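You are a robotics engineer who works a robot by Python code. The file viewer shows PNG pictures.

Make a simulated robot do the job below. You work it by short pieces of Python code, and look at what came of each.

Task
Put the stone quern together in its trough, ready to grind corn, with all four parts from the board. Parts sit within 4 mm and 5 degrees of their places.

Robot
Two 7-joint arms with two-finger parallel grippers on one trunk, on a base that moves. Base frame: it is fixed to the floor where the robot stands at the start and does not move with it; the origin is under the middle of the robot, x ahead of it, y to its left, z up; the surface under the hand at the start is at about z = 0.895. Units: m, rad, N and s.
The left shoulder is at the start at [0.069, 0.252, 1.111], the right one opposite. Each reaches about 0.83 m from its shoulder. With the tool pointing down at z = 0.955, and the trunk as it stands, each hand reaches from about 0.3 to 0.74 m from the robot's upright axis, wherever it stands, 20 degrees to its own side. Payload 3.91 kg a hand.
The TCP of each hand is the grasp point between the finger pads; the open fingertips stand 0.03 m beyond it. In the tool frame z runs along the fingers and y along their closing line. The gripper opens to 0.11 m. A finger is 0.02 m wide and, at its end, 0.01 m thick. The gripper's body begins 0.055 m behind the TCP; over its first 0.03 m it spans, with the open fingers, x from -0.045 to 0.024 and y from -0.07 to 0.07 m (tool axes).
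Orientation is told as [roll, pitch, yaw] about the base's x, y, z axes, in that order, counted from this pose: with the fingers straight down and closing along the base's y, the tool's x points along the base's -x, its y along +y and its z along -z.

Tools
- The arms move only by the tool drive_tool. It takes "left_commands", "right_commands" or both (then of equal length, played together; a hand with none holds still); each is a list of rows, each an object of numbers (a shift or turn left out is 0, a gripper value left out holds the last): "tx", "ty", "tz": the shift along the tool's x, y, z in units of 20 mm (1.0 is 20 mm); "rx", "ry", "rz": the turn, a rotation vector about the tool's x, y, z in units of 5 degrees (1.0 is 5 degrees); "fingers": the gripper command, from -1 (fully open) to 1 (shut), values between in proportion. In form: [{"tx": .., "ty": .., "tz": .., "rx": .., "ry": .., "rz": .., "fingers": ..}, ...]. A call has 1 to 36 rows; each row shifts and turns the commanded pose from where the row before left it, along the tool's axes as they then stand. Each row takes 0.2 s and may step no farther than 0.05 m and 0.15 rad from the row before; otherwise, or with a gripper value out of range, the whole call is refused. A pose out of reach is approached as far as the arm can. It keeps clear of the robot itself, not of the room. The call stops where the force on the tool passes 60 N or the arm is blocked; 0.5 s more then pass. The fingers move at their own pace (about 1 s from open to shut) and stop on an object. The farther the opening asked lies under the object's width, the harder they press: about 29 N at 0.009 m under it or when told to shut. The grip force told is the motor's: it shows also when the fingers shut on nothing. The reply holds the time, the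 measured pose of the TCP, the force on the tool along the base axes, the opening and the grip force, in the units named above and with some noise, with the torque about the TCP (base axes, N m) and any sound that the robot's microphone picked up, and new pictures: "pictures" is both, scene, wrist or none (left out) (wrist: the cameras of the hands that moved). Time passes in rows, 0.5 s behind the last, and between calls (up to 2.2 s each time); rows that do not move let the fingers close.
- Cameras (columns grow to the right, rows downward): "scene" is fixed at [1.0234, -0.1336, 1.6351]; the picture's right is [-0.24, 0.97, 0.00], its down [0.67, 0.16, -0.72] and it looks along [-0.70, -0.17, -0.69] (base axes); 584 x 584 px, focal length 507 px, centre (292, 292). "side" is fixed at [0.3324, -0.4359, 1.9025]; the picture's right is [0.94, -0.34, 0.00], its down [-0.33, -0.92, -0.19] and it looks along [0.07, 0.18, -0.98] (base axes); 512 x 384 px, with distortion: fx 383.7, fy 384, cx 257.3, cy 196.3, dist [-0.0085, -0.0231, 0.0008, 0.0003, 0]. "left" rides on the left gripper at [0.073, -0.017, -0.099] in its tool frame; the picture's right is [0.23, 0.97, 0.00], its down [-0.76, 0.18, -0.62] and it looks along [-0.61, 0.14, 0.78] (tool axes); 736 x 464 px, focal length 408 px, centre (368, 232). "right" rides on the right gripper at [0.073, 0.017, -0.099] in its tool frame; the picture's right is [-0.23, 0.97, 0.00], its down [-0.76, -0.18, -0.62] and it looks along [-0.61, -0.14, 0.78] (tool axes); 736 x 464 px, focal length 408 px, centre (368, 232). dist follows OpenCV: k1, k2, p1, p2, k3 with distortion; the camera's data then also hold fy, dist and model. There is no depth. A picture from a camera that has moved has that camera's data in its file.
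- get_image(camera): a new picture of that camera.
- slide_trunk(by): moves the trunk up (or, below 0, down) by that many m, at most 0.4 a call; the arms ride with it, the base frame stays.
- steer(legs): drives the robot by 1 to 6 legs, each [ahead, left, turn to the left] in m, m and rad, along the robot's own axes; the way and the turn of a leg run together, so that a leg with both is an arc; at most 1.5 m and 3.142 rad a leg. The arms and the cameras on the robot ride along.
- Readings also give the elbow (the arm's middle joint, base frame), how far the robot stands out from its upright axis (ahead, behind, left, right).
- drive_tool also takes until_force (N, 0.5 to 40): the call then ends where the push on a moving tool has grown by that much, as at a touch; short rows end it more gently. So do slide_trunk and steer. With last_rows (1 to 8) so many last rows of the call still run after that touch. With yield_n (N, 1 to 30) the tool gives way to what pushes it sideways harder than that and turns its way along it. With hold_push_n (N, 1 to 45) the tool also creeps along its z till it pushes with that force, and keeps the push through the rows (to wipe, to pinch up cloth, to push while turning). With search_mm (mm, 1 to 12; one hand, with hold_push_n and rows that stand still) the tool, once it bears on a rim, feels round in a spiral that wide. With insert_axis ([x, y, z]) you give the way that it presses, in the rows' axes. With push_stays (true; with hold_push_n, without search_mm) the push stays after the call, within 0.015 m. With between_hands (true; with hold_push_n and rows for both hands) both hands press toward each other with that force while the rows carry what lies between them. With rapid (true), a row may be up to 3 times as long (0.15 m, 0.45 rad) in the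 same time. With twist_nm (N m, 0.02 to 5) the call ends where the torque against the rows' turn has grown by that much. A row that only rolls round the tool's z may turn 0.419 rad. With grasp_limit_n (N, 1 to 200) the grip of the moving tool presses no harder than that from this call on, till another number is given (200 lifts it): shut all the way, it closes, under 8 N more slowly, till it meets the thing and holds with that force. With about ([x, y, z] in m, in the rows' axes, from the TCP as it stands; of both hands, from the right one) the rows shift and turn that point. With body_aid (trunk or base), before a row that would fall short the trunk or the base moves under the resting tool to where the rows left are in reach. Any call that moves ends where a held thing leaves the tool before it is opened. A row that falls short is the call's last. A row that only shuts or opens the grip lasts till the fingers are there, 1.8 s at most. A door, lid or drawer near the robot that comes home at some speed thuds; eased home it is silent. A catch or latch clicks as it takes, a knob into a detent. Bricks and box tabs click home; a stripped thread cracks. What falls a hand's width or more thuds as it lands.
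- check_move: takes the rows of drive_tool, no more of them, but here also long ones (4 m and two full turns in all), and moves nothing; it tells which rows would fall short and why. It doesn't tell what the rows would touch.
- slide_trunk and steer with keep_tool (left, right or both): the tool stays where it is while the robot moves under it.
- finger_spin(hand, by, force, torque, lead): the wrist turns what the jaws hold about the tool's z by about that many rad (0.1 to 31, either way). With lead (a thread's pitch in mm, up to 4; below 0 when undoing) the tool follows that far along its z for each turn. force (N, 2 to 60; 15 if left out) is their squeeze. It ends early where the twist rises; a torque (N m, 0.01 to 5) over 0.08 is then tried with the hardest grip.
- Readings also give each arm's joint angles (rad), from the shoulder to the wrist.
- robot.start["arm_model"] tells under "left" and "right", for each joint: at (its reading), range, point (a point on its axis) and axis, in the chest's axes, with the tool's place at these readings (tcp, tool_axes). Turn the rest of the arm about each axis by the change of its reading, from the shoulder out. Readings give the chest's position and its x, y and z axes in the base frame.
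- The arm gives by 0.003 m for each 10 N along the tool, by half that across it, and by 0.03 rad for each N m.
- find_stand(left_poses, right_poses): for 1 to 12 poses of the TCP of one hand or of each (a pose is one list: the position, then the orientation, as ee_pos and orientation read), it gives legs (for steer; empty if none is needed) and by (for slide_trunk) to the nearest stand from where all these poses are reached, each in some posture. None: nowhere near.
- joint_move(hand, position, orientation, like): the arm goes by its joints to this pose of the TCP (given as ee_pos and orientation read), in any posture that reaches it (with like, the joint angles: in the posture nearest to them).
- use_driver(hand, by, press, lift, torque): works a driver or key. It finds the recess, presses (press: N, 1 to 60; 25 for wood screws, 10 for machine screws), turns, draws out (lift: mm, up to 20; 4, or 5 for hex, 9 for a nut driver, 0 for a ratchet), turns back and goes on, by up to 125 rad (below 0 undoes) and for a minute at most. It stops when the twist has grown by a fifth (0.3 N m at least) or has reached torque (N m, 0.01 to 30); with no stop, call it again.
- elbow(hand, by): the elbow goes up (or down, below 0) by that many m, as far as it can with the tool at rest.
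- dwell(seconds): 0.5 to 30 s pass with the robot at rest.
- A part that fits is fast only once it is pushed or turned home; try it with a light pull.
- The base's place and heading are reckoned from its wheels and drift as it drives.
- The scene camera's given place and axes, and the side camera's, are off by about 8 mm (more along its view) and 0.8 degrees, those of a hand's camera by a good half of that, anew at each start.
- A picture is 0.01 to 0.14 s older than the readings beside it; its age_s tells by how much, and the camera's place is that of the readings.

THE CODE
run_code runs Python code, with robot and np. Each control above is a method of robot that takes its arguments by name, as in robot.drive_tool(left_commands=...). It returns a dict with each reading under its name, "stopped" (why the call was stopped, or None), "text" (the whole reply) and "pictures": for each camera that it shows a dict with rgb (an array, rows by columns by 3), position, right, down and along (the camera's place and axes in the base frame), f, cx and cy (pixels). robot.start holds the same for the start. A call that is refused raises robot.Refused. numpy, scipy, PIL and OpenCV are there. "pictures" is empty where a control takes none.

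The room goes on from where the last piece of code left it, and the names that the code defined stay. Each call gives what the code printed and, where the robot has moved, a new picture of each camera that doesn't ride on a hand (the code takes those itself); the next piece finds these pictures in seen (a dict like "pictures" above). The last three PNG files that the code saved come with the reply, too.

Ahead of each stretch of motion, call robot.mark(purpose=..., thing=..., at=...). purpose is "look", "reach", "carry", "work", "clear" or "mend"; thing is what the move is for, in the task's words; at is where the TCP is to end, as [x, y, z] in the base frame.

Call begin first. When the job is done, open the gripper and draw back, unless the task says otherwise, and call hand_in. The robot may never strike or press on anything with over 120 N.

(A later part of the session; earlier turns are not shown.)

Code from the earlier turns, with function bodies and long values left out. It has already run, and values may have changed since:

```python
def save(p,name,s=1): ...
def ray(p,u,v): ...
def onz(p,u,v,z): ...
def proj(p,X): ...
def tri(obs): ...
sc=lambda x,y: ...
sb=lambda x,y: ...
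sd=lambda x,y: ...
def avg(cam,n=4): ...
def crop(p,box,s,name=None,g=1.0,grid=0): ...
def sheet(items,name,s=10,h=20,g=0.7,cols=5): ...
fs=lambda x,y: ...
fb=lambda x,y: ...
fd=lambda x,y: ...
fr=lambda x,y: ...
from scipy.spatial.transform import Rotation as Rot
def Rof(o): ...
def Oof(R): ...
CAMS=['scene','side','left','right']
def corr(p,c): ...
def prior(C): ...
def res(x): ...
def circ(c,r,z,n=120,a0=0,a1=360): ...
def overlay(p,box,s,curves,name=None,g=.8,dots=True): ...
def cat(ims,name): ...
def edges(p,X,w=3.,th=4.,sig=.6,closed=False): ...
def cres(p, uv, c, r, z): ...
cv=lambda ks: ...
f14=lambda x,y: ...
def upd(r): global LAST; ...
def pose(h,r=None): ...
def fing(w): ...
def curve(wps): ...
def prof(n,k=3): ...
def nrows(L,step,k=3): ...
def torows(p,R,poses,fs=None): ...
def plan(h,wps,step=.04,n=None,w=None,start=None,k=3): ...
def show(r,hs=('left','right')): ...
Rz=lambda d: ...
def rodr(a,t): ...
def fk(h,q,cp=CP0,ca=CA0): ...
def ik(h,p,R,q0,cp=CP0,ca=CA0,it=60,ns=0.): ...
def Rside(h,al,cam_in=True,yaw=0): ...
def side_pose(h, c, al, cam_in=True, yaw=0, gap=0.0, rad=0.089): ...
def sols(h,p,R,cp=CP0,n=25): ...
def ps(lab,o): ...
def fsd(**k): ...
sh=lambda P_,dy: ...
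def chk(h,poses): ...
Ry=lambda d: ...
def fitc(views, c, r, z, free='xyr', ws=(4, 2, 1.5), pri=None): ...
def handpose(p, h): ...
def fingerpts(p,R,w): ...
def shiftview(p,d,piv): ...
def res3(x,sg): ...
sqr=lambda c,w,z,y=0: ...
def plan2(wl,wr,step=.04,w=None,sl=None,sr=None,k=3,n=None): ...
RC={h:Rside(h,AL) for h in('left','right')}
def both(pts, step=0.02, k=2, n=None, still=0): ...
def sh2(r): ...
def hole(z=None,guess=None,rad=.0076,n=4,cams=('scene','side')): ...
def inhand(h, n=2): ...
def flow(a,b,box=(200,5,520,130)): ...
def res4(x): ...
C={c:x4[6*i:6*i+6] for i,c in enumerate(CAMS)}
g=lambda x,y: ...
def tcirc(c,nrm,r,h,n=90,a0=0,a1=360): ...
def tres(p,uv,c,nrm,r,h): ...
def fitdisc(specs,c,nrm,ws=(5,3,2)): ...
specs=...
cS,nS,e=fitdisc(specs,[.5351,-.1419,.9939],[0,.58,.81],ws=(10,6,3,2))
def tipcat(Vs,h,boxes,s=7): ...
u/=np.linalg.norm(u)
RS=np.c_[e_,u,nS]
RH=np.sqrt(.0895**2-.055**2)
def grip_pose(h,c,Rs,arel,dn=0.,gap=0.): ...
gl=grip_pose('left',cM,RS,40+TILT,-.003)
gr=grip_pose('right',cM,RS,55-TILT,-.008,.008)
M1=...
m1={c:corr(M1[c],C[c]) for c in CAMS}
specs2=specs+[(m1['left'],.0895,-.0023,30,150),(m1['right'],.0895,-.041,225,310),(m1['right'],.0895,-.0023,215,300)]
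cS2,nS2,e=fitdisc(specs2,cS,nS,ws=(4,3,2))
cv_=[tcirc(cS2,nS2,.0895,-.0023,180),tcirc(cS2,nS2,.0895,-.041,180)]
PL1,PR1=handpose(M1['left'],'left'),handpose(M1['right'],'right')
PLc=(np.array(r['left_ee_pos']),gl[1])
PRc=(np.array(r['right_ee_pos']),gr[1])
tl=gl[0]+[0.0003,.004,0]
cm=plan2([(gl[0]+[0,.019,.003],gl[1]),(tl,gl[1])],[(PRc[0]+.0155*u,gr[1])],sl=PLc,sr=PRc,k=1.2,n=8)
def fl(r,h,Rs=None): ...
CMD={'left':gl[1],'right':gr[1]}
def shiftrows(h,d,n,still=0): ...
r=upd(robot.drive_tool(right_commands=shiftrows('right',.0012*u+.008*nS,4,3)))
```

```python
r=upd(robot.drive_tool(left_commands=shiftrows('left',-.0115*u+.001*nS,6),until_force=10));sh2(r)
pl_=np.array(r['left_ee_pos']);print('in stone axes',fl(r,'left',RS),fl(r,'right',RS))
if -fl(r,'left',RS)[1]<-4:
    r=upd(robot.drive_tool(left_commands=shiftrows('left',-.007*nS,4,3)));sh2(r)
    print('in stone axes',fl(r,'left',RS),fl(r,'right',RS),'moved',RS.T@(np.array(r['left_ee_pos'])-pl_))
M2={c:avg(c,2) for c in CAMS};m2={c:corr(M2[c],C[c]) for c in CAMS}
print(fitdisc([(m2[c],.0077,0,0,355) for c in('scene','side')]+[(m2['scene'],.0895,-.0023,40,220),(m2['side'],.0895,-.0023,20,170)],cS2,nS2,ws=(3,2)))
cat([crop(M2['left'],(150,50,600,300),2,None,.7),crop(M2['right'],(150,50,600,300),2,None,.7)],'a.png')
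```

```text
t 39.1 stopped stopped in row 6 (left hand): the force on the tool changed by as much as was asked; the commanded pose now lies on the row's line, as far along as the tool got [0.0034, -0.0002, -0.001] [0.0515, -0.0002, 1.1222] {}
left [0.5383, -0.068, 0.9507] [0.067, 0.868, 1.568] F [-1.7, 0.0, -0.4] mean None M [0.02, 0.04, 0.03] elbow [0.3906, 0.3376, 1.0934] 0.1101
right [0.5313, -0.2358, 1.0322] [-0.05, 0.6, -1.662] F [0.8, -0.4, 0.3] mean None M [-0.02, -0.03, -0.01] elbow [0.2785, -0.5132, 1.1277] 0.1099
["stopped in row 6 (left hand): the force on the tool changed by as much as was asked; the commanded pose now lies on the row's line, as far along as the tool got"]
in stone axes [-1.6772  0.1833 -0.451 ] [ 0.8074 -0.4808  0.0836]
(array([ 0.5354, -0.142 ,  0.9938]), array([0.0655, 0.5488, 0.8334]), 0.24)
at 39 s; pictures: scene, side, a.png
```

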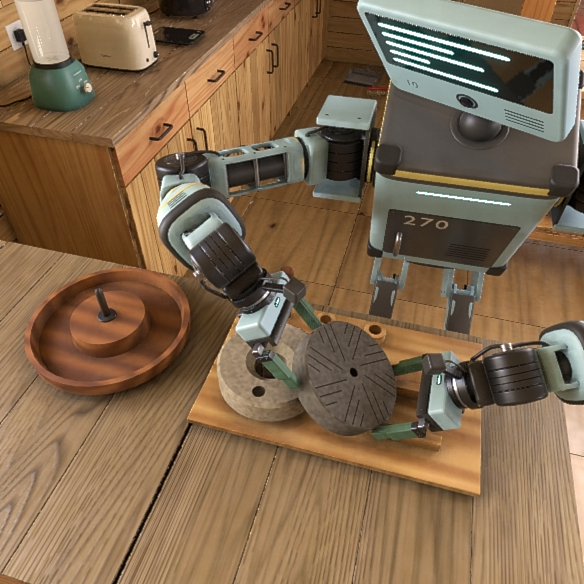

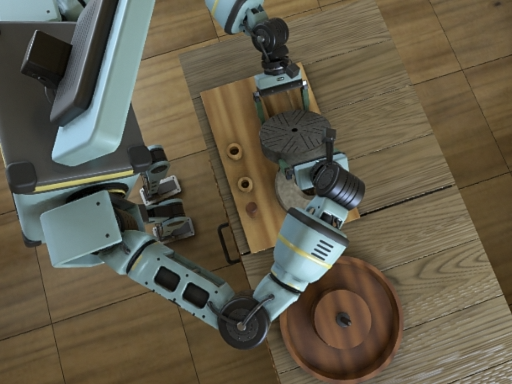

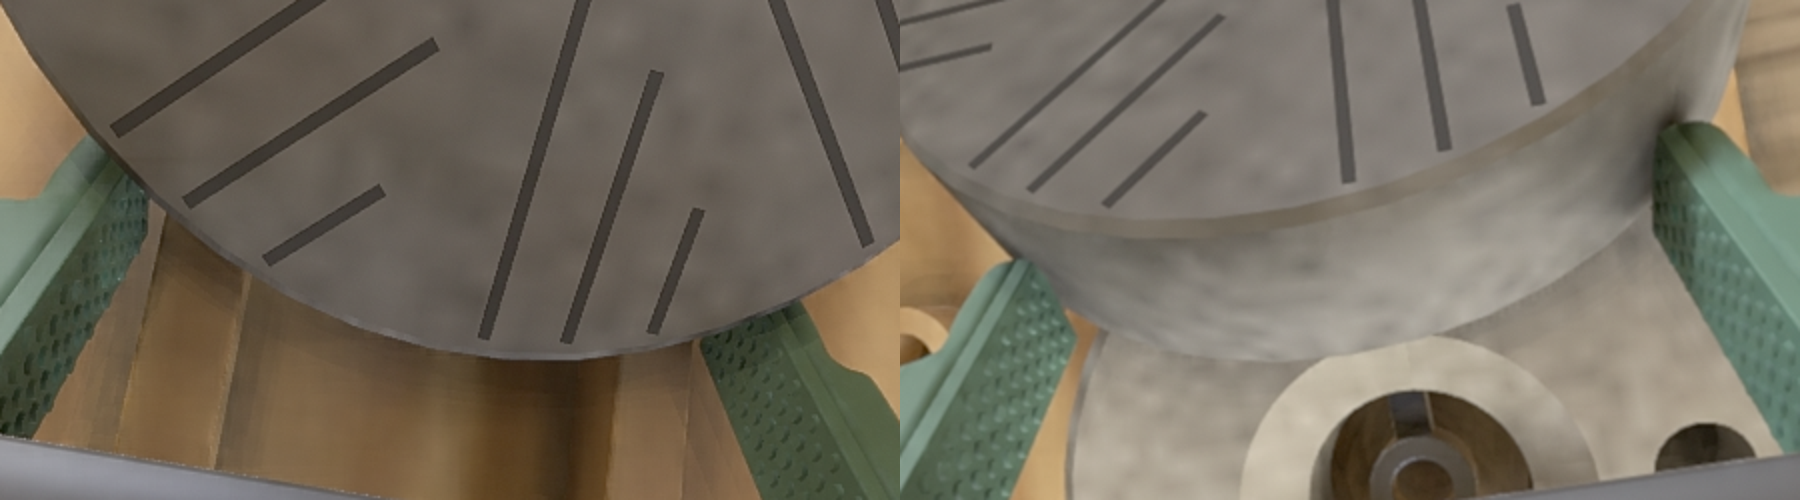

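```python
pl_=np.array(r['left_ee_pos'])
rows=shiftrows('left',-.003*u,1)+shiftrows('left',-.008*nS-.0005*u,4,3)
r=upd(robot.drive_tool(left_commands=rows));sh2(r)
print('in stone axes',fl(r,'left',RS),RS.T@np.array(r['left_wrist_force']),fl(r,'right',RS),'moved',RS.T@(np.array(r['left_ee_pos'])-pl_))
```

```text
t 40.7 stopped None [0.0034, -0.0002, -0.001] [0.0504, 0.0007, 1.1223] {}
left [0.5385, -0.0721, 0.9457] [0.067, 0.864, 1.566] F [-0.3, 10.7, 0.3] mean [-0.06, 11.01, 1.31] M [0.11, 0.01, -0.08] elbow [0.392, 0.3369, 1.0892] 0.1101
right [0.5318, -0.2345, 1.0339] [-0.049, 0.6, -1.663] F [-0.3, -0.5, 1.0] mean [-0.26, -1.62, 1.28] M [-0.02, -0.03, -0.01] elbow [0.2797, -0.5122, 1.1286] 0.1099
in stone axes [-0.7576  8.419   7.1754] [-0.9331  8.7174  6.1487] [-0.2235 -2.0636  0.1478] moved [ 0.0007 -0.0006 -0.0064]
at 41 s; pictures: scene, side
```

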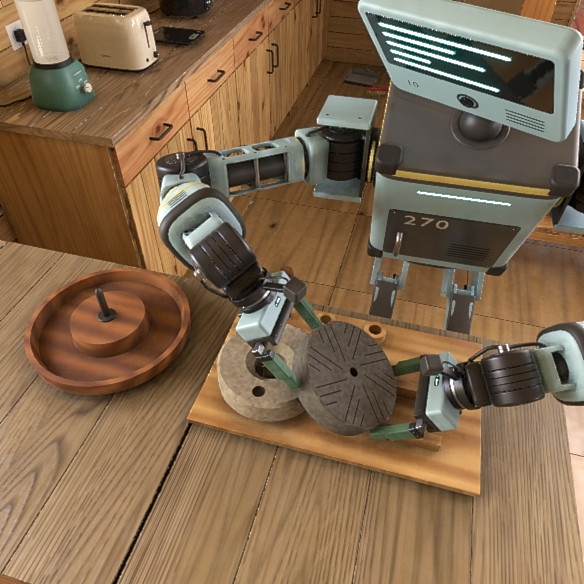

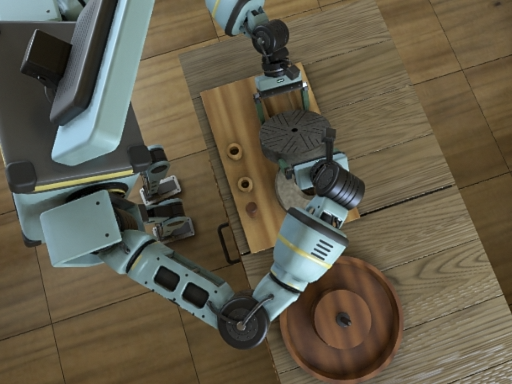

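```python
cS,nS=cS2,nS2;cM=cS-.0205*nS
u=u-nS*(u@nS);u/=np.linalg.norm(u);e_=np.cross(u,nS);RS=np.c_[e_,u,nS]
def tips(h,r,c,Rs):
    p,R=pose(h,r);T=np.array([Rs.T@(p+R@[.0096,sy*.055,.03]-c) for sy in(1,-1)]);return np.c_[T,np.hypot(T[:,0],T[:,1])]
for h in RC:print(h,tips(h,r,cM,RS))
CM={'left':(np.array([.5383,-.068,.9507])-.0035*u-.008*nS,gl[1]),'right':(np.array([.5316,-.2352,1.0328]),gr[1])}
def edge_pose(h,c,Rs,arel,ru,rn,s):
    # the point s behind the tip on the finger's upper pad edge lies at (ru, rn) of the stone
    sg=1 if h=='left' else -1;R=Rs@Rside(h,arel);return c+Rs@[0,sg*ru,rn]-R@[.0096,0,.03-s],R
def go(wl=None,wr=None,step=.01,k=2,still=0,n=None,chk=True,**kw):
    W={h:w for h,w in(('left',wl),('right',wr)) if w}
    n=n or max(len(plan(h,w,step,start=CM[h],k=k)) for h,w in W.items())
    cm={h+'_commands':plan(h,w,n=n,start=CM[h],k=k)+[{}]*still for h,w in W.items()}
    if chk:
        ck=robot.check_move(**cm)['text']
        if 'every row' not in ck:print('NOT RUN',ck);return None
    r=upd(robot.drive_tool(**cm,**kw))
    if r['stopped']:
        for h in RC:CM[h]=pose(h,r)
    else:
        for h,w in W.items():CM[h]=(np.array(w[-1][0],float),w[-1][1])
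    sh2(r);return r
wr=[edge_pose('right',cM,RS,27,RH+.006,-.004,0),edge_pose('right',cM,RS,46,RH+.006,-.020,0),edge_pose('right',cM,RS,50,RH+.003,-.0205,.014)]
p,R=wr[-1];print('lowest',min((p+R@[sx*.0096,sy*w,.03])[2] for sx in(1,-1) for sy in(1,-1) for w in(.055,.065)))
r=go(wr=wr,step=.025,k=2)
print('in stone axes',fl(r,'left',RS),fl(r,'right',RS));print(tips('right',r,cM,RS))
M3={c:avg(c,2) for c in CAMS};save(M3['right'],'a.png',1.7);crop(M3['scene'],(230,270,520,470),5,'c.png',.8)
```

```text
left [[-0.0539  0.0676 -0.0075  0.0864]
 [ 0.0561  0.0677 -0.0074  0.0879]]
right [[ 0.055  -0.0681 -0.0001  0.0876]
 [-0.0549 -0.0672  0.0001  0.0868]]
lowest 0.9819305843435393
t 43.4 stopped None [0.0034, -0.0002, -0.001] [0.0505, 0.0007, 1.1223] {}
left [0.5384, -0.0725, 0.9454] [0.065, 0.864, 1.566] F [0.0, 10.9, 0.7] mean None M [0.09, -0.01, -0.07] elbow [0.392, 0.3369, 1.0892] 0.1101
right [0.5312, -0.2373, 1.0164] [-0.042, 0.105, -1.637] F [-0.2, -1.0, 0.1] mean None M [-0.03, 0.01, -0.02] elbow [0.3175, -0.471, 1.1569] 0.1099
in stone axes [-0.6496  8.6949  6.5785] [-0.1471 -0.8931 -0.4804]
[[ 0.0552 -0.0655 -0.0309  0.0857]
 [-0.0548 -0.065  -0.0307  0.085 ]]
at 43 s; pictures: scene, side, a.png, c.png
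```

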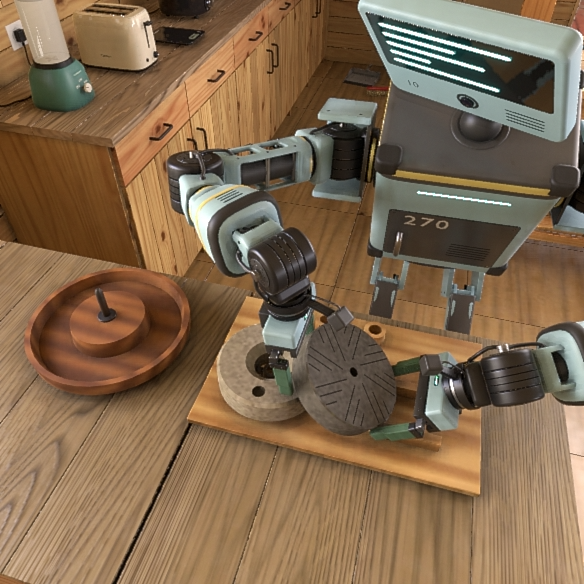

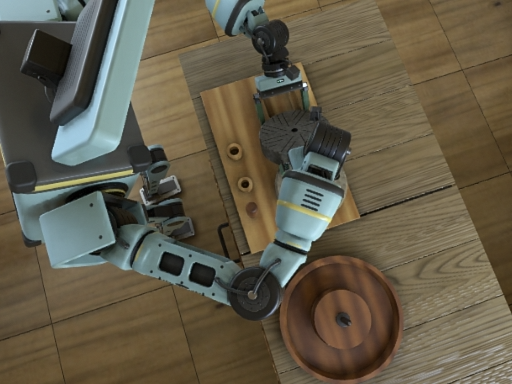

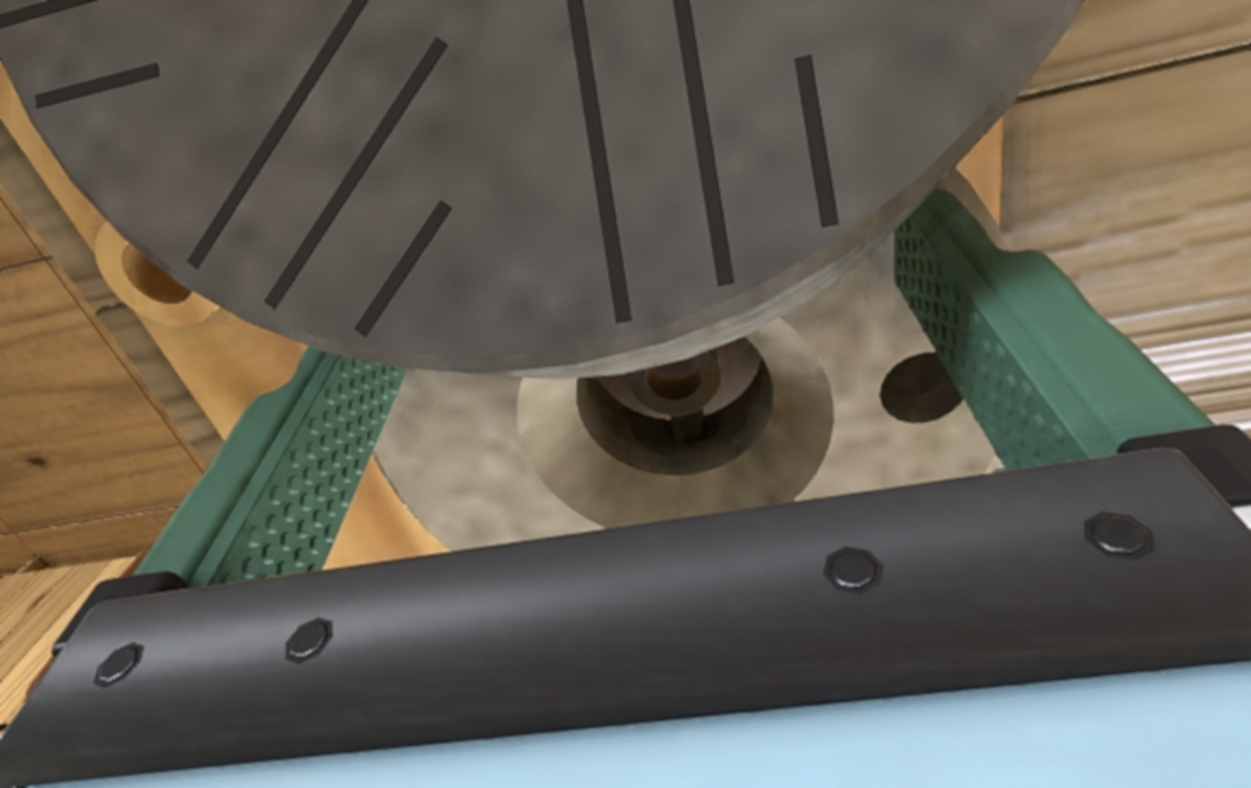

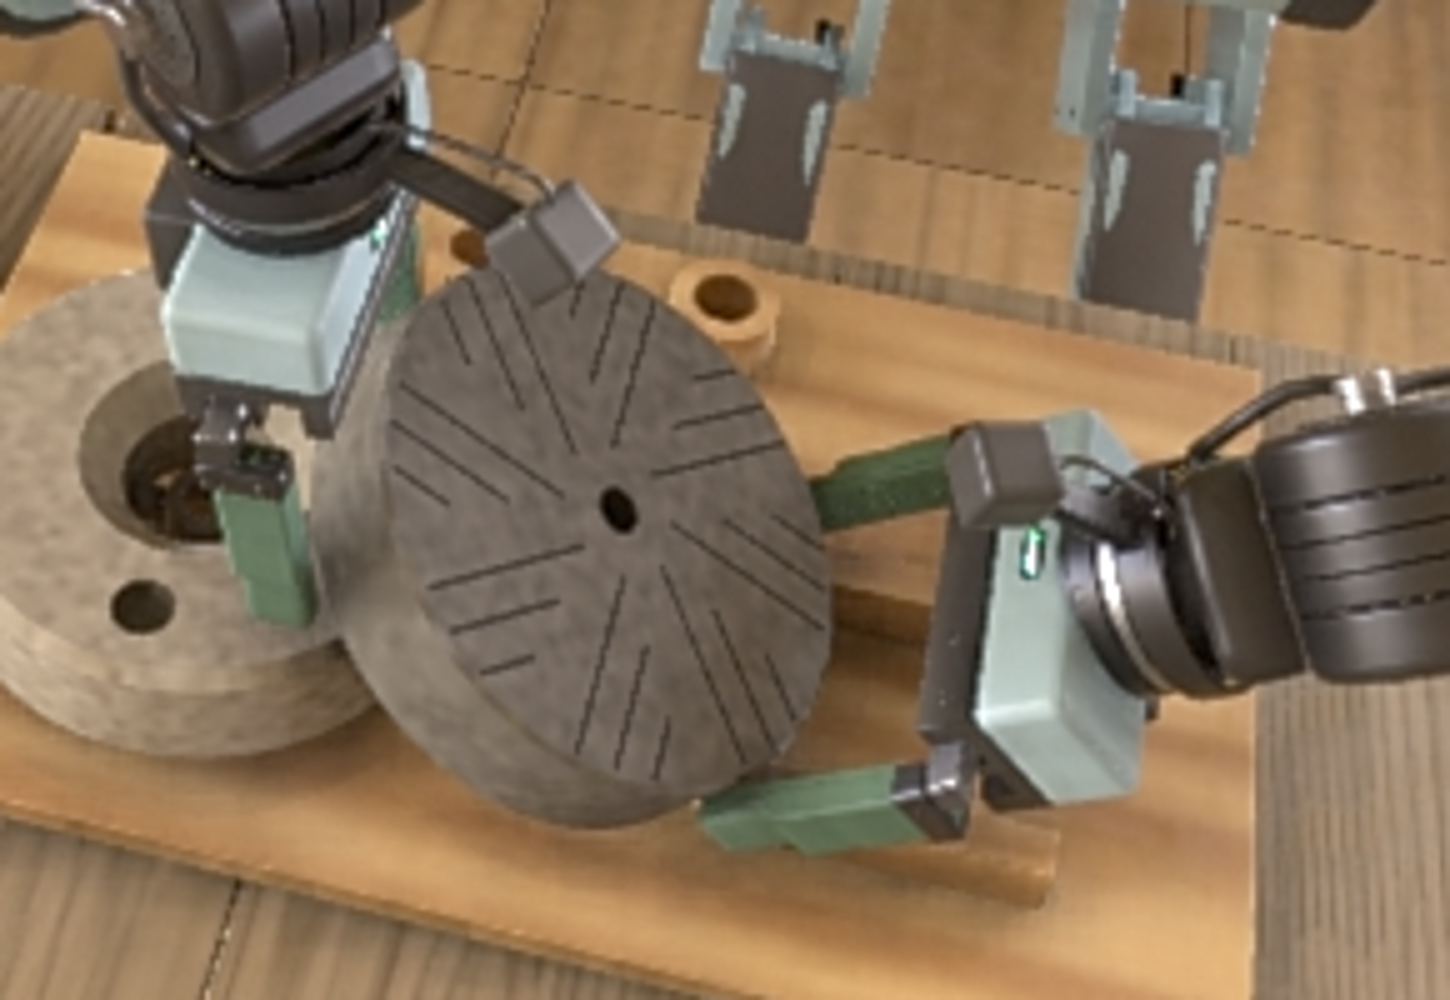

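```python
sft=lambda h,d:[(CM[h][0]+d,CM[h][1])]
r=go(wl=sft('left',-.003*u+.002*nS),wr=sft('right',.010*u),n=4,k=1.2,still=3)
print('in stone axes',fl(r,'left',RS),fl(r,'right',RS))
for h in RC:print(tips(h,r,cM,RS))
```

```text
t 44.9 stopped None [0.0034, -0.0002, -0.001] [0.0499, 0.0007, 1.1221] {}
left [0.5388, -0.0726, 0.9455] [0.075, 0.86, 1.569] F [-2.0, 13.8, -3.0] mean [-2.22, 14.32, -3.26] M [0.26, 0.06, -0.22] elbow [0.3894, 0.3338, 1.0903] 0.1101
right [0.5305, -0.2343, 1.0131] [-0.045, 0.098, -1.636] F [-2.7, -12.8, 6.7] mean [-2.99, -12.59, 7.35] M [-0.15, 0.17, 0.17] elbow [0.3205, -0.4663, 1.1573] 0.1099
in stone axes [-2.8852 13.6807  5.0132] [ -2.5882 -14.6202  -1.0102]
[[-0.0537  0.0673 -0.0077  0.0861]
 [ 0.0563  0.0675 -0.0083  0.0879]]
[[ 0.0544 -0.0612 -0.0323  0.0819]
 [-0.0556 -0.0609 -0.032   0.0825]]
at 45 s; pictures: scene, side
```

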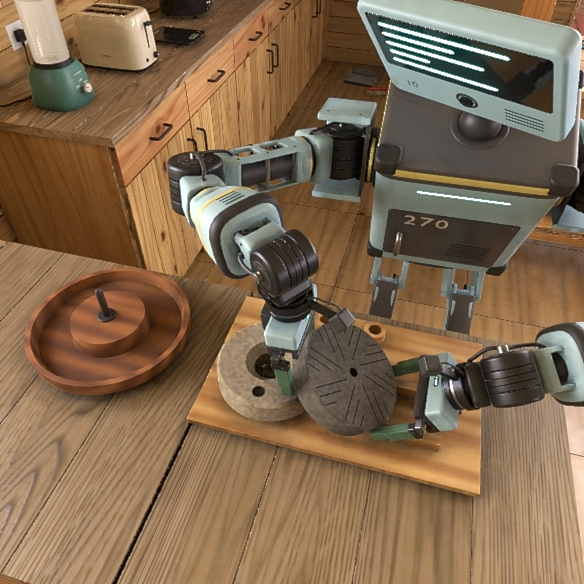

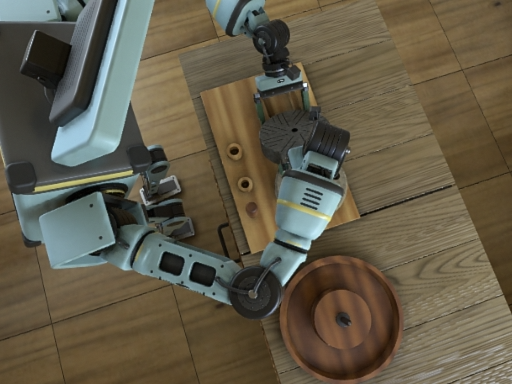

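```python
pl0,pr0=CM['left'][0].copy(),CM['right'][0].copy()
r=go(wl=[(pl0-.008*u+.003*nS,CM['left'][1]),(pl0-.0095*u+.017*nS,CM['left'][1])],wr=[(pr0+.002*u+.004*nS,CM['right'][1]),(pr0+.002*u+.010*nS,CM['right'][1])],step=.003,k=1.5,still=3)
print('in stone axes',fl(r,'left',RS),fl(r,'right',RS))
def stone(c0,n0,side=True,n=3,rs=((40,220),),rd=((20,170),)):
    V={c:corr(avg(c,n),C[c]) for c in('scene','side')}
    sp=[(V['scene'],.0077,0,0,355)]+[(V['scene'],.0895,-.0023,a,b) for a,b in rs]+[(V['side'],.0895,-.0023,a,b) for a,b in rd]+([(V['side'],.0077,0,0,355)] if side else [])
    c,nn,e=fitdisc(sp,c0,n0,ws=(5,3,2,1.5))
    cv_=[tcirc(c,nn,.0895,-.0023),tcirc(c,nn,.0895,-.041),tcirc(c,nn,.0077,0,16)];a=proj(V['scene'],c).astype(int);b=proj(V['side'],c).astype(int)
    cat([overlay(V['scene'],(a[0]-110,a[1]-90,a[0]+110,a[1]+90),4,cv_),overlay(V['side'],(b[0]-60,b[1]-60,b[0]+60,b[1]+60),6,cv_)],'a.png')
    print('stone top centre',c,'normal',nn,'tilt %.1f'%np.degrees(np.arccos(nn[2])),'fit',e);return c,nn
c1_,n1_=stone(cS+.003*nS,nS)
def frame(nn,ex=(1,-.045,0)):
    e=np.array(ex,float);e[2]=-(e[0]*nn[0]+e[1]*nn[1])/nn[2];e/=np.linalg.norm(e);return np.c_[e,np.cross(nn,e),nn]
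for h in RC:print(tips(h,r,c1_-.0205*n1_,frame(n1_)))
```

```text
t 47.4 stopped None [0.0034, -0.0002, -0.001] [0.0526, -0.0003, 1.1208] {}
left [0.5402, -0.0696, 0.9536] [0.082, 0.819, 1.572] F [0.7, 18.7, -27.0] mean [0.87, 18.48, -26.9] M [1.0, 0.03, -0.1] elbow [0.3931, 0.3336, 1.1019] 0.1102
right [0.5335, -0.2324, 1.0156] [-0.053, 0.08, -1.635] F [-4.2, -25.2, 0.0] mean [-4.53, -25.49, -0.19] M [-0.42, 0.18, 0.37] elbow [0.3208, -0.4626, 1.1593] 0.1099
in stone axes [  0.9927  30.28   -12.1661] [ -3.0625 -21.2381 -14.4866]
stone top centre [ 0.5375 -0.1408  0.9978] normal [0.0608 0.5261 0.8482] tilt 32.0 fit 0.22
[[-0.0541  0.067  -0.0048  0.0861]
 [ 0.0559  0.0665 -0.0068  0.0869]]
[[ 0.0543 -0.0621 -0.032   0.0825]
 [-0.0557 -0.0612 -0.0303  0.0828]]
at 47 s; pictures: scene, side, a.png
```

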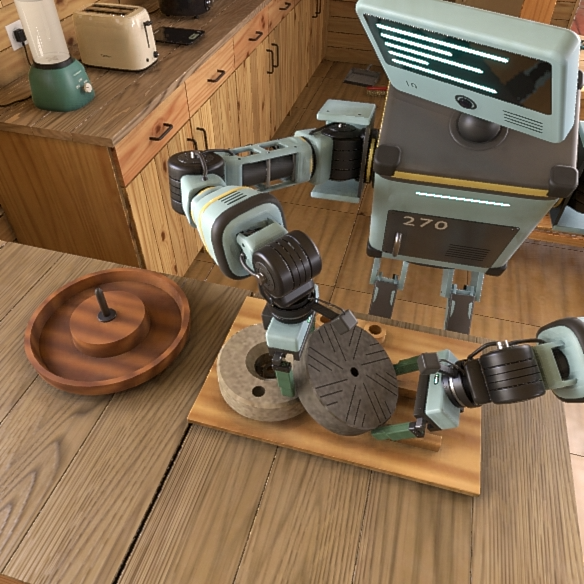

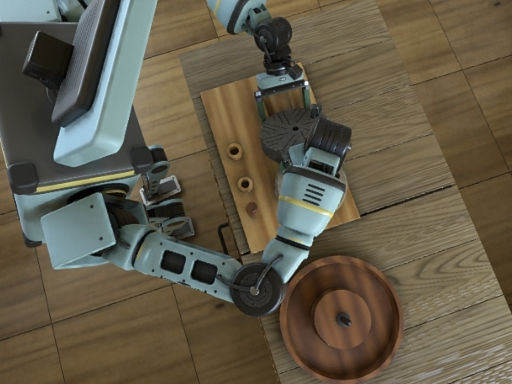

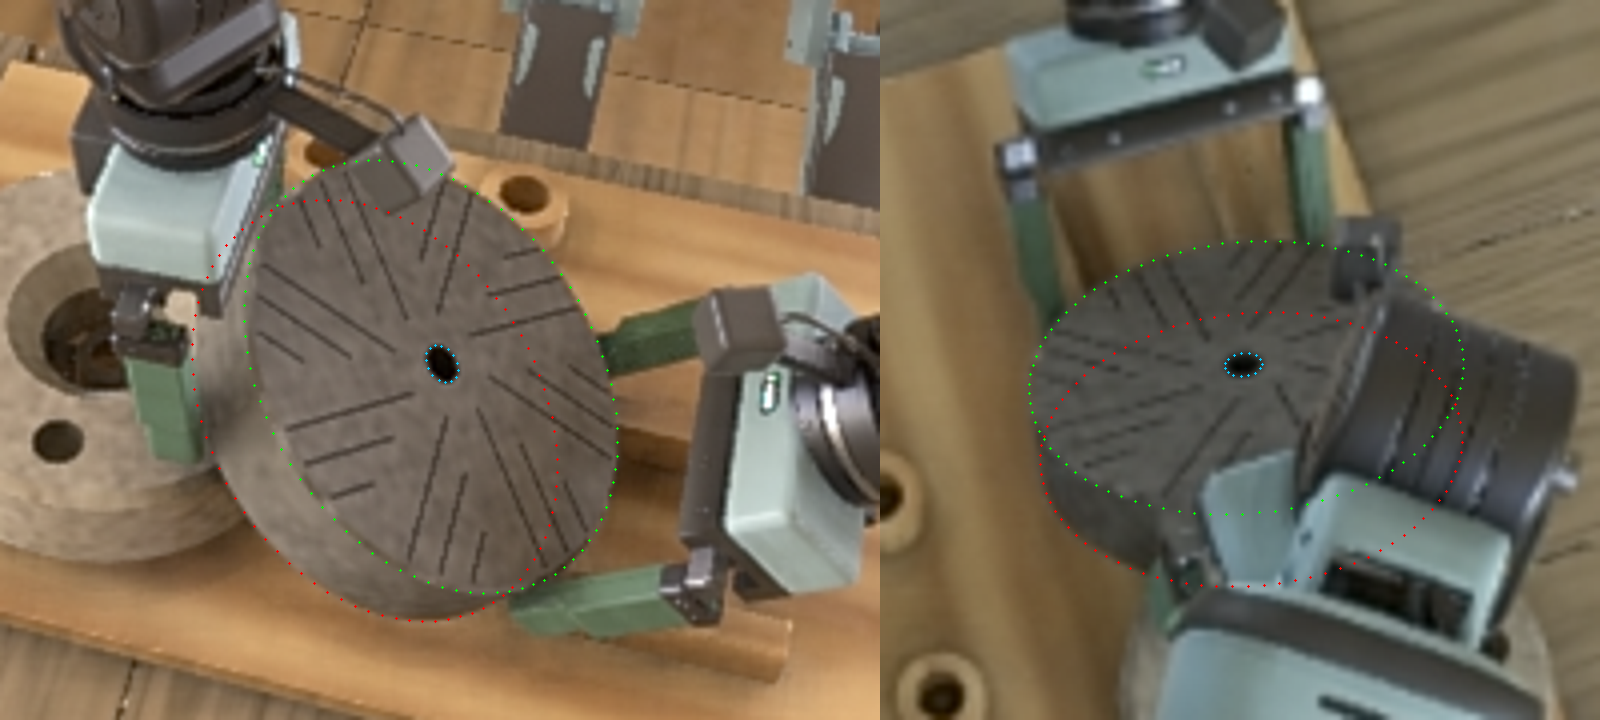

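```python
def Rst(tilt,yaw=-2.5):return Rot.from_euler('z',yaw,degrees=True).as_matrix()@Rot.from_euler('x',-tilt,degrees=True).as_matrix()
def rigid(c,Rs,c2,Rs2,h):
    p,R=CM[h];T=Rs2@Rs.T;return c2+T@(p-c),T@R
def about_right(c,Rs,Rs2,d):
    k=np.array([0,-RH,-.0205]);return c+Rs@k+d-Rs2@k
def batten_clear(c,Rs):
    B=c+tcirc(np.zeros(3),[0,0,1],.0895,-.0205,721)@Rs.T;out=[]
    for a,b in((.485,.5),(.572,.588)):
        k=(B[:,0]>a)&(B[:,0]<b)&(B[:,1]>c[1]);j=B[k,2].argmin();out.append(B[k][j])
    return np.array(out)
Rs1=frame(n1_);cm1=c1_-.0205*n1_
Ra=Rst(29);ca=about_right(cm1,Rs1,Ra,[0,-.004,.002]);Rb=Rst(24);cb_=about_right(cm1,Rs1,Rb,[0,-.004,.004])
print(batten_clear(cm1,Rs1),batten_clear(cb_,Rb),cb_)
wl=[rigid(cm1,Rs1,ca,Ra,'left'),rigid(cm1,Rs1,cb_,Rb,'left')];wl=[(p-.0015*Rb[:,1],R) for p,R in wl]
r=go(wl=wl,wr=[rigid(cm1,Rs1,ca,Ra,'right'),rigid(cm1,Rs1,cb_,Rb,'right')],step=.006,k=2,still=3)
c2_,n2_=stone(cb_+.0205*Rb[:,2],Rb[:,2],rd=((70,170),));Rs2=frame(n2_);cm2=c2_-.0205*n2_
print('in stone axes',fl(r,'left',Rs2),fl(r,'right',Rs2),'expected',cb_+.0205*Rb[:,2])
for h in RC:print(tips(h,r,cm2,Rs2))
print(batten_clear(cm2,Rs2))
```

```text
[[ 0.4999 -0.0913  0.9214]
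 [ 0.5725 -0.0946  0.9182]] [[ 0.4993 -0.0874  0.9431]
 [ 0.5721 -0.0871  0.9415]] [ 0.5371 -0.1536  0.9943]
t 50.4 stopped None [0.0034, -0.0002, -0.001] [0.0522, -0.0008, 1.121] {}
left [0.5435, -0.0671, 0.9808] [0.014, 0.682, 1.519] F [1.9, 27.0, -23.0] mean [2.41, 26.08, -22.29] M [1.06, -0.08, -0.24] elbow [0.3977, 0.3176, 1.1397] 0.1102
right [0.5325, -0.2389, 1.0159] [-0.009, 0.213, -1.635] F [-1.6, -27.2, -6.0] mean [-2.06, -25.78, -5.66] M [-0.51, 0.09, 0.28] elbow [0.3051, -0.4862, 1.1508] 0.11
stone top centre [ 0.5379 -0.146   1.013 ] normal [0.0162 0.3838 0.9233] tilt 22.6 fit 0.17
in stone axes [  1.2092  32.718  -10.5303] [ -0.9056 -21.6892 -15.1541] expected [ 0.5374 -0.1453  1.013 ]
[[-0.0536  0.0682 -0.0039  0.0867]
 [ 0.0564  0.0672 -0.0058  0.0877]]
[[ 0.0538 -0.0627 -0.0326  0.0826]
 [-0.0562 -0.0613 -0.0308  0.0831]]
[[ 0.4999 -0.0864  0.9445]
 [ 0.572  -0.0859  0.943 ]]
at 50 s; pictures: scene, side, a.png
```

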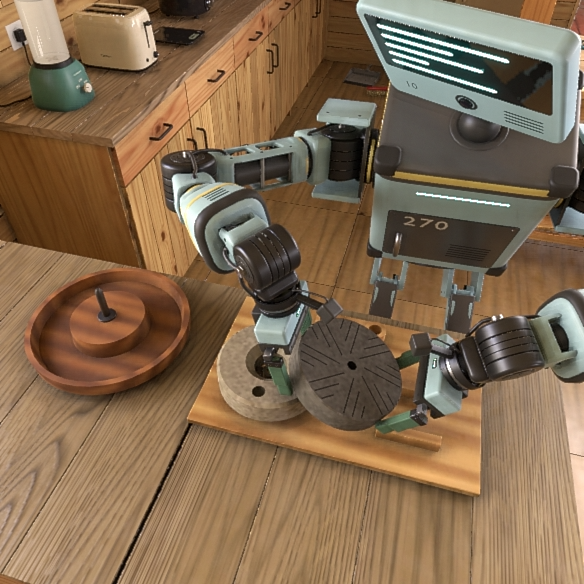

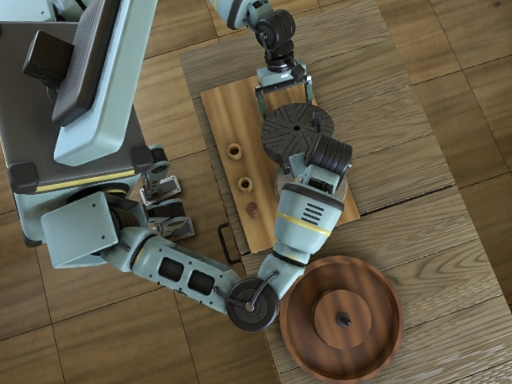

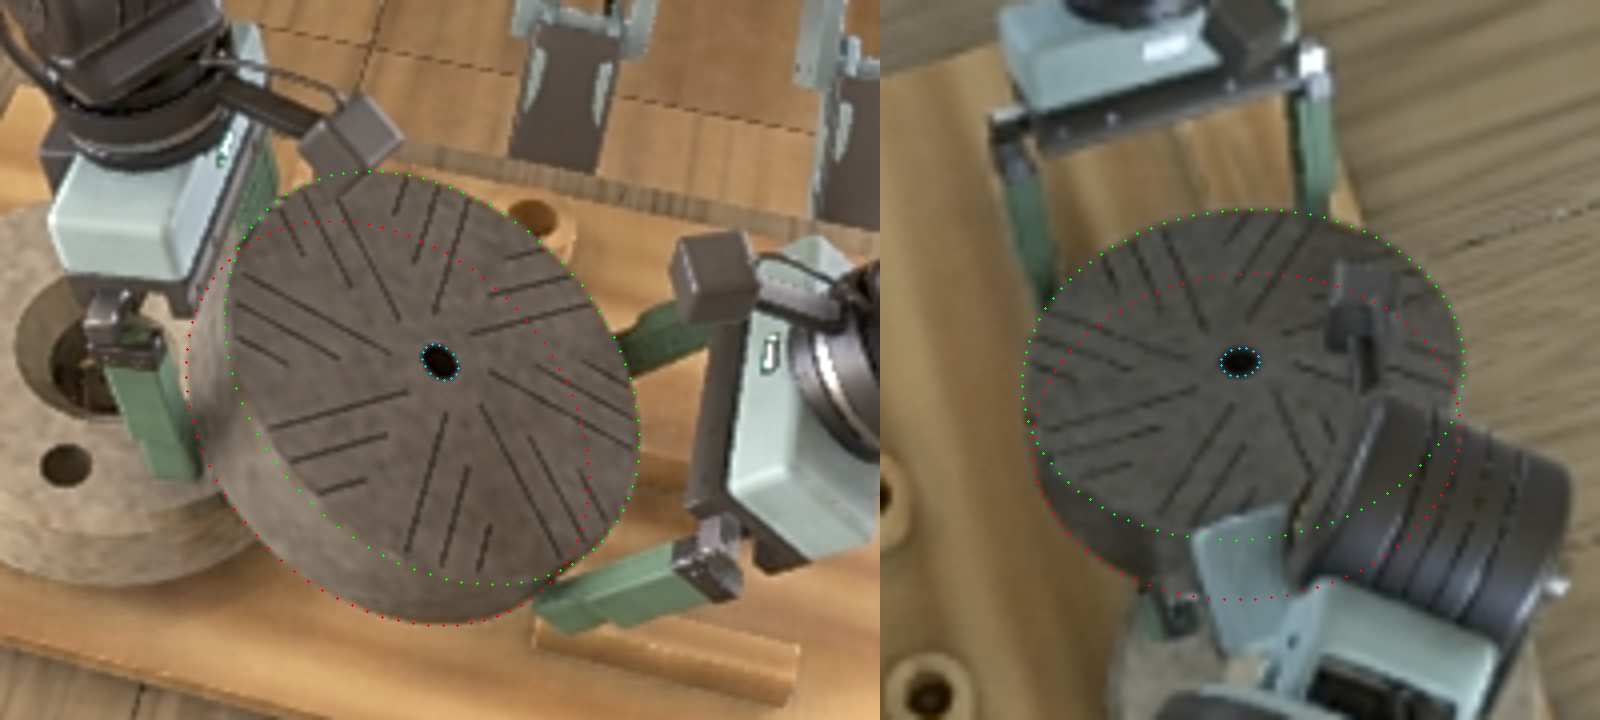

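```python
def sh_w(h,ds):return [(CM[h][0]+np.array(d),CM[h][1]) for d in ds]
r=go(wl=sh_w('left',[[0,.022,-.002],[0,.034,-.010],[0,.037,-.020]]),wr=sh_w('right',[[0,.022,-.001],[0,.034,-.007],[0,.034,-.011]]),step=.006,k=2,still=3)
c3_,n3_=stone(c2_+[0,.035,-.011],n2_,rd=((70,170),));Rs3=frame(n3_);cm3=c3_-.0205*n3_
print('in stone axes',fl(r,'left',Rs3),fl(r,'right',Rs3))
for h in RC:print(tips(h,r,cm3,Rs3),'cmd-meas',Rs3.T@(CM[h][0]-pose(h)[0]),Oof(CM[h][1]))
print(batten_clear(cm3,Rs3))
```

```text
t 53.1 stopped None [0.0034, -0.0002, -0.001] [0.0516, -0.0016, 1.1204] {}
left [0.5432, -0.0345, 0.967] [0.008, 0.708, 1.519] F [2.8, 18.7, -9.3] mean [2.63, 18.84, -8.94] M [0.58, -0.09, -0.06] elbow [0.3872, 0.3531, 1.1288] 0.1102
right [0.53, -0.2051, 1.0059] [-0.002, 0.216, -1.631] F [-4.1, -25.3, -4.4] mean [-3.61, -25.98, -4.05] M [-0.45, -0.08, 0.32] elbow [0.3207, -0.4677, 1.1466] 0.11
stone top centre [ 0.5371 -0.1121  1.0013] normal [0.0134 0.4003 0.9163] tilt 23.6 fit 0.21
in stone axes [ 1.7352 20.938  -0.6143] [ -2.4589 -22.3127 -14.1595]
[[-0.053   0.0675 -0.0049  0.0858]
 [ 0.057   0.0667 -0.0065  0.0877]] cmd-meas [-0.003  -0.0086  0.0036] [0.0047 0.735  1.5176]
[[ 0.0522 -0.0625 -0.032   0.0814]
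 [-0.0578 -0.0613 -0.0306  0.0842]] cmd-meas [0.0007 0.0085 0.0083] [-0.0016  0.2504 -1.6266]
[[ 0.4994 -0.0537  0.9316]
 [ 0.5722 -0.0535  0.9305]]
at 53 s; pictures: scene, side, a.png
```

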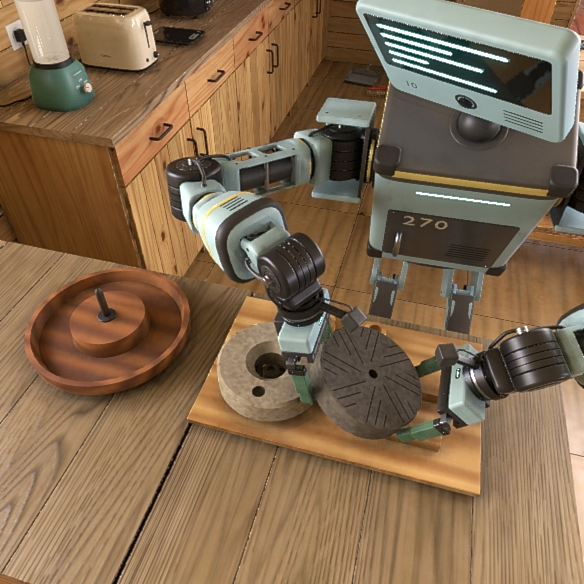

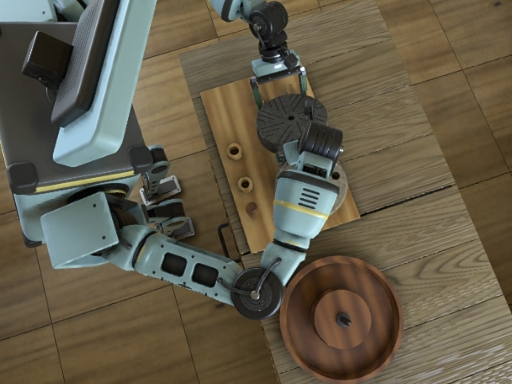

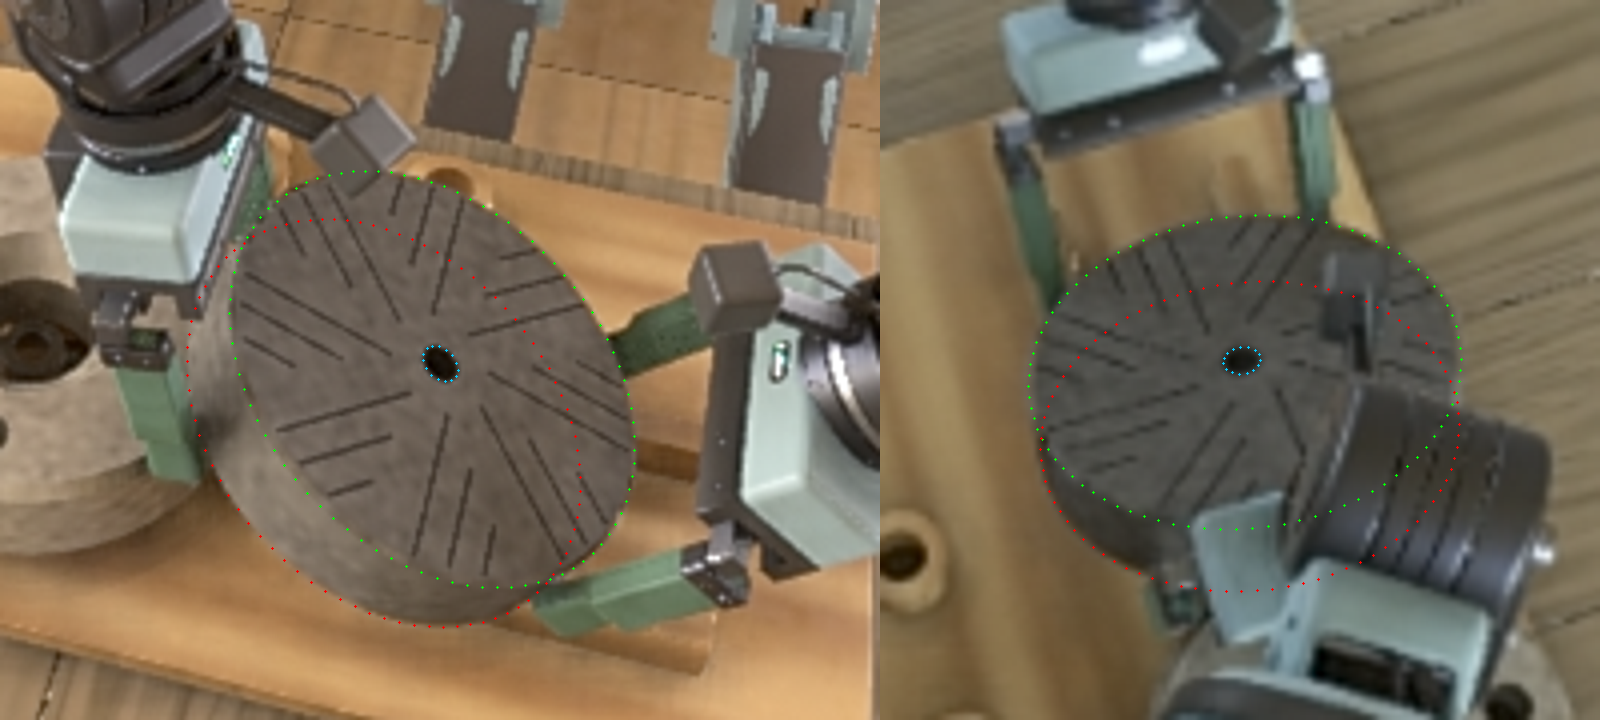

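```python
Rs3l=frame(n3_,(1,-.008,0))
wl=[edge_pose('left',cm3,Rs3l,68,.063,-.009,0),edge_pose('left',cm3,Rs3l,62,.063,-.024,0),edge_pose('left',cm3,Rs3l,58,RH-.005,-.0215,.013)]
p,R=wl[-1];print([p+R@[sx*.0096,sy*.055,.03] for sx in(1,-1) for sy in(1,-1)],Oof(R))
r=go(wl=wl,wr=sh_w('right',[-.003*Rs3[:,1]]),step=.012,k=2,still=3)
c4_,n4_=stone(c3_,n3_,rd=((70,170),));Rs4=frame(n4_);cm4=c4_-.0205*n4_
print('in stone axes',fl(r,'left',Rs4),fl(r,'right',Rs4))
for h in RC:print(tips(h,r,cm4,Rs4),'cmd-meas',Rs4.T@(CM[h][0]-pose(h)[0]),Oof(CM[h][1]))
```

```text
[array([ 0.4815, -0.0791,  0.9299]), array([ 0.5915, -0.0799,  0.9286]), array([ 0.4814, -0.0682,  0.914 ]), array([ 0.5914, -0.0691,  0.9128])] [0.0196 0.9704 1.579 ]
t 55.6 stopped None [0.0034, -0.0003, -0.001] [0.0517, -0.0004, 1.1199] {}
left [0.537, -0.0461, 0.9346] [0.022, 0.967, 1.582] F [1.1, 10.9, -4.1] mean [0.31, 14.17, -2.82] M [0.12, -0.07, -0.05] elbow [0.3765, 0.3692, 1.0706] 0.1101
right [0.5321, -0.2034, 1.0058] [-0.003, 0.221, -1.635] F [-2.6, -14.6, -7.6] mean [-1.5, -15.13, -6.62] M [-0.32, -0.07, 0.12] elbow [0.3193, -0.4678, 1.1492] 0.1099
stone top centre [ 0.5369 -0.1103  1.0018] normal [0.0143 0.4022 0.9154] tilt 23.7 fit 0.2
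in stone axes [-0.339  14.1059  3.1218] [ -0.8457 -11.236  -12.1667]
[[-0.057   0.0596 -0.0357  0.0825]
 [ 0.0529  0.0642 -0.0357  0.0831]] cmd-meas [ 0.     -0.0044  0.0021] [0.0196 0.9704 1.579 ]
[[ 0.0545 -0.0622 -0.0326  0.0827]
 [-0.0555 -0.0606 -0.031   0.0822]] cmd-meas [-0.0013  0.0038  0.0077] [-0.0016  0.2504 -1.6266]
at 56 s; pictures: scene, side, a.png
```

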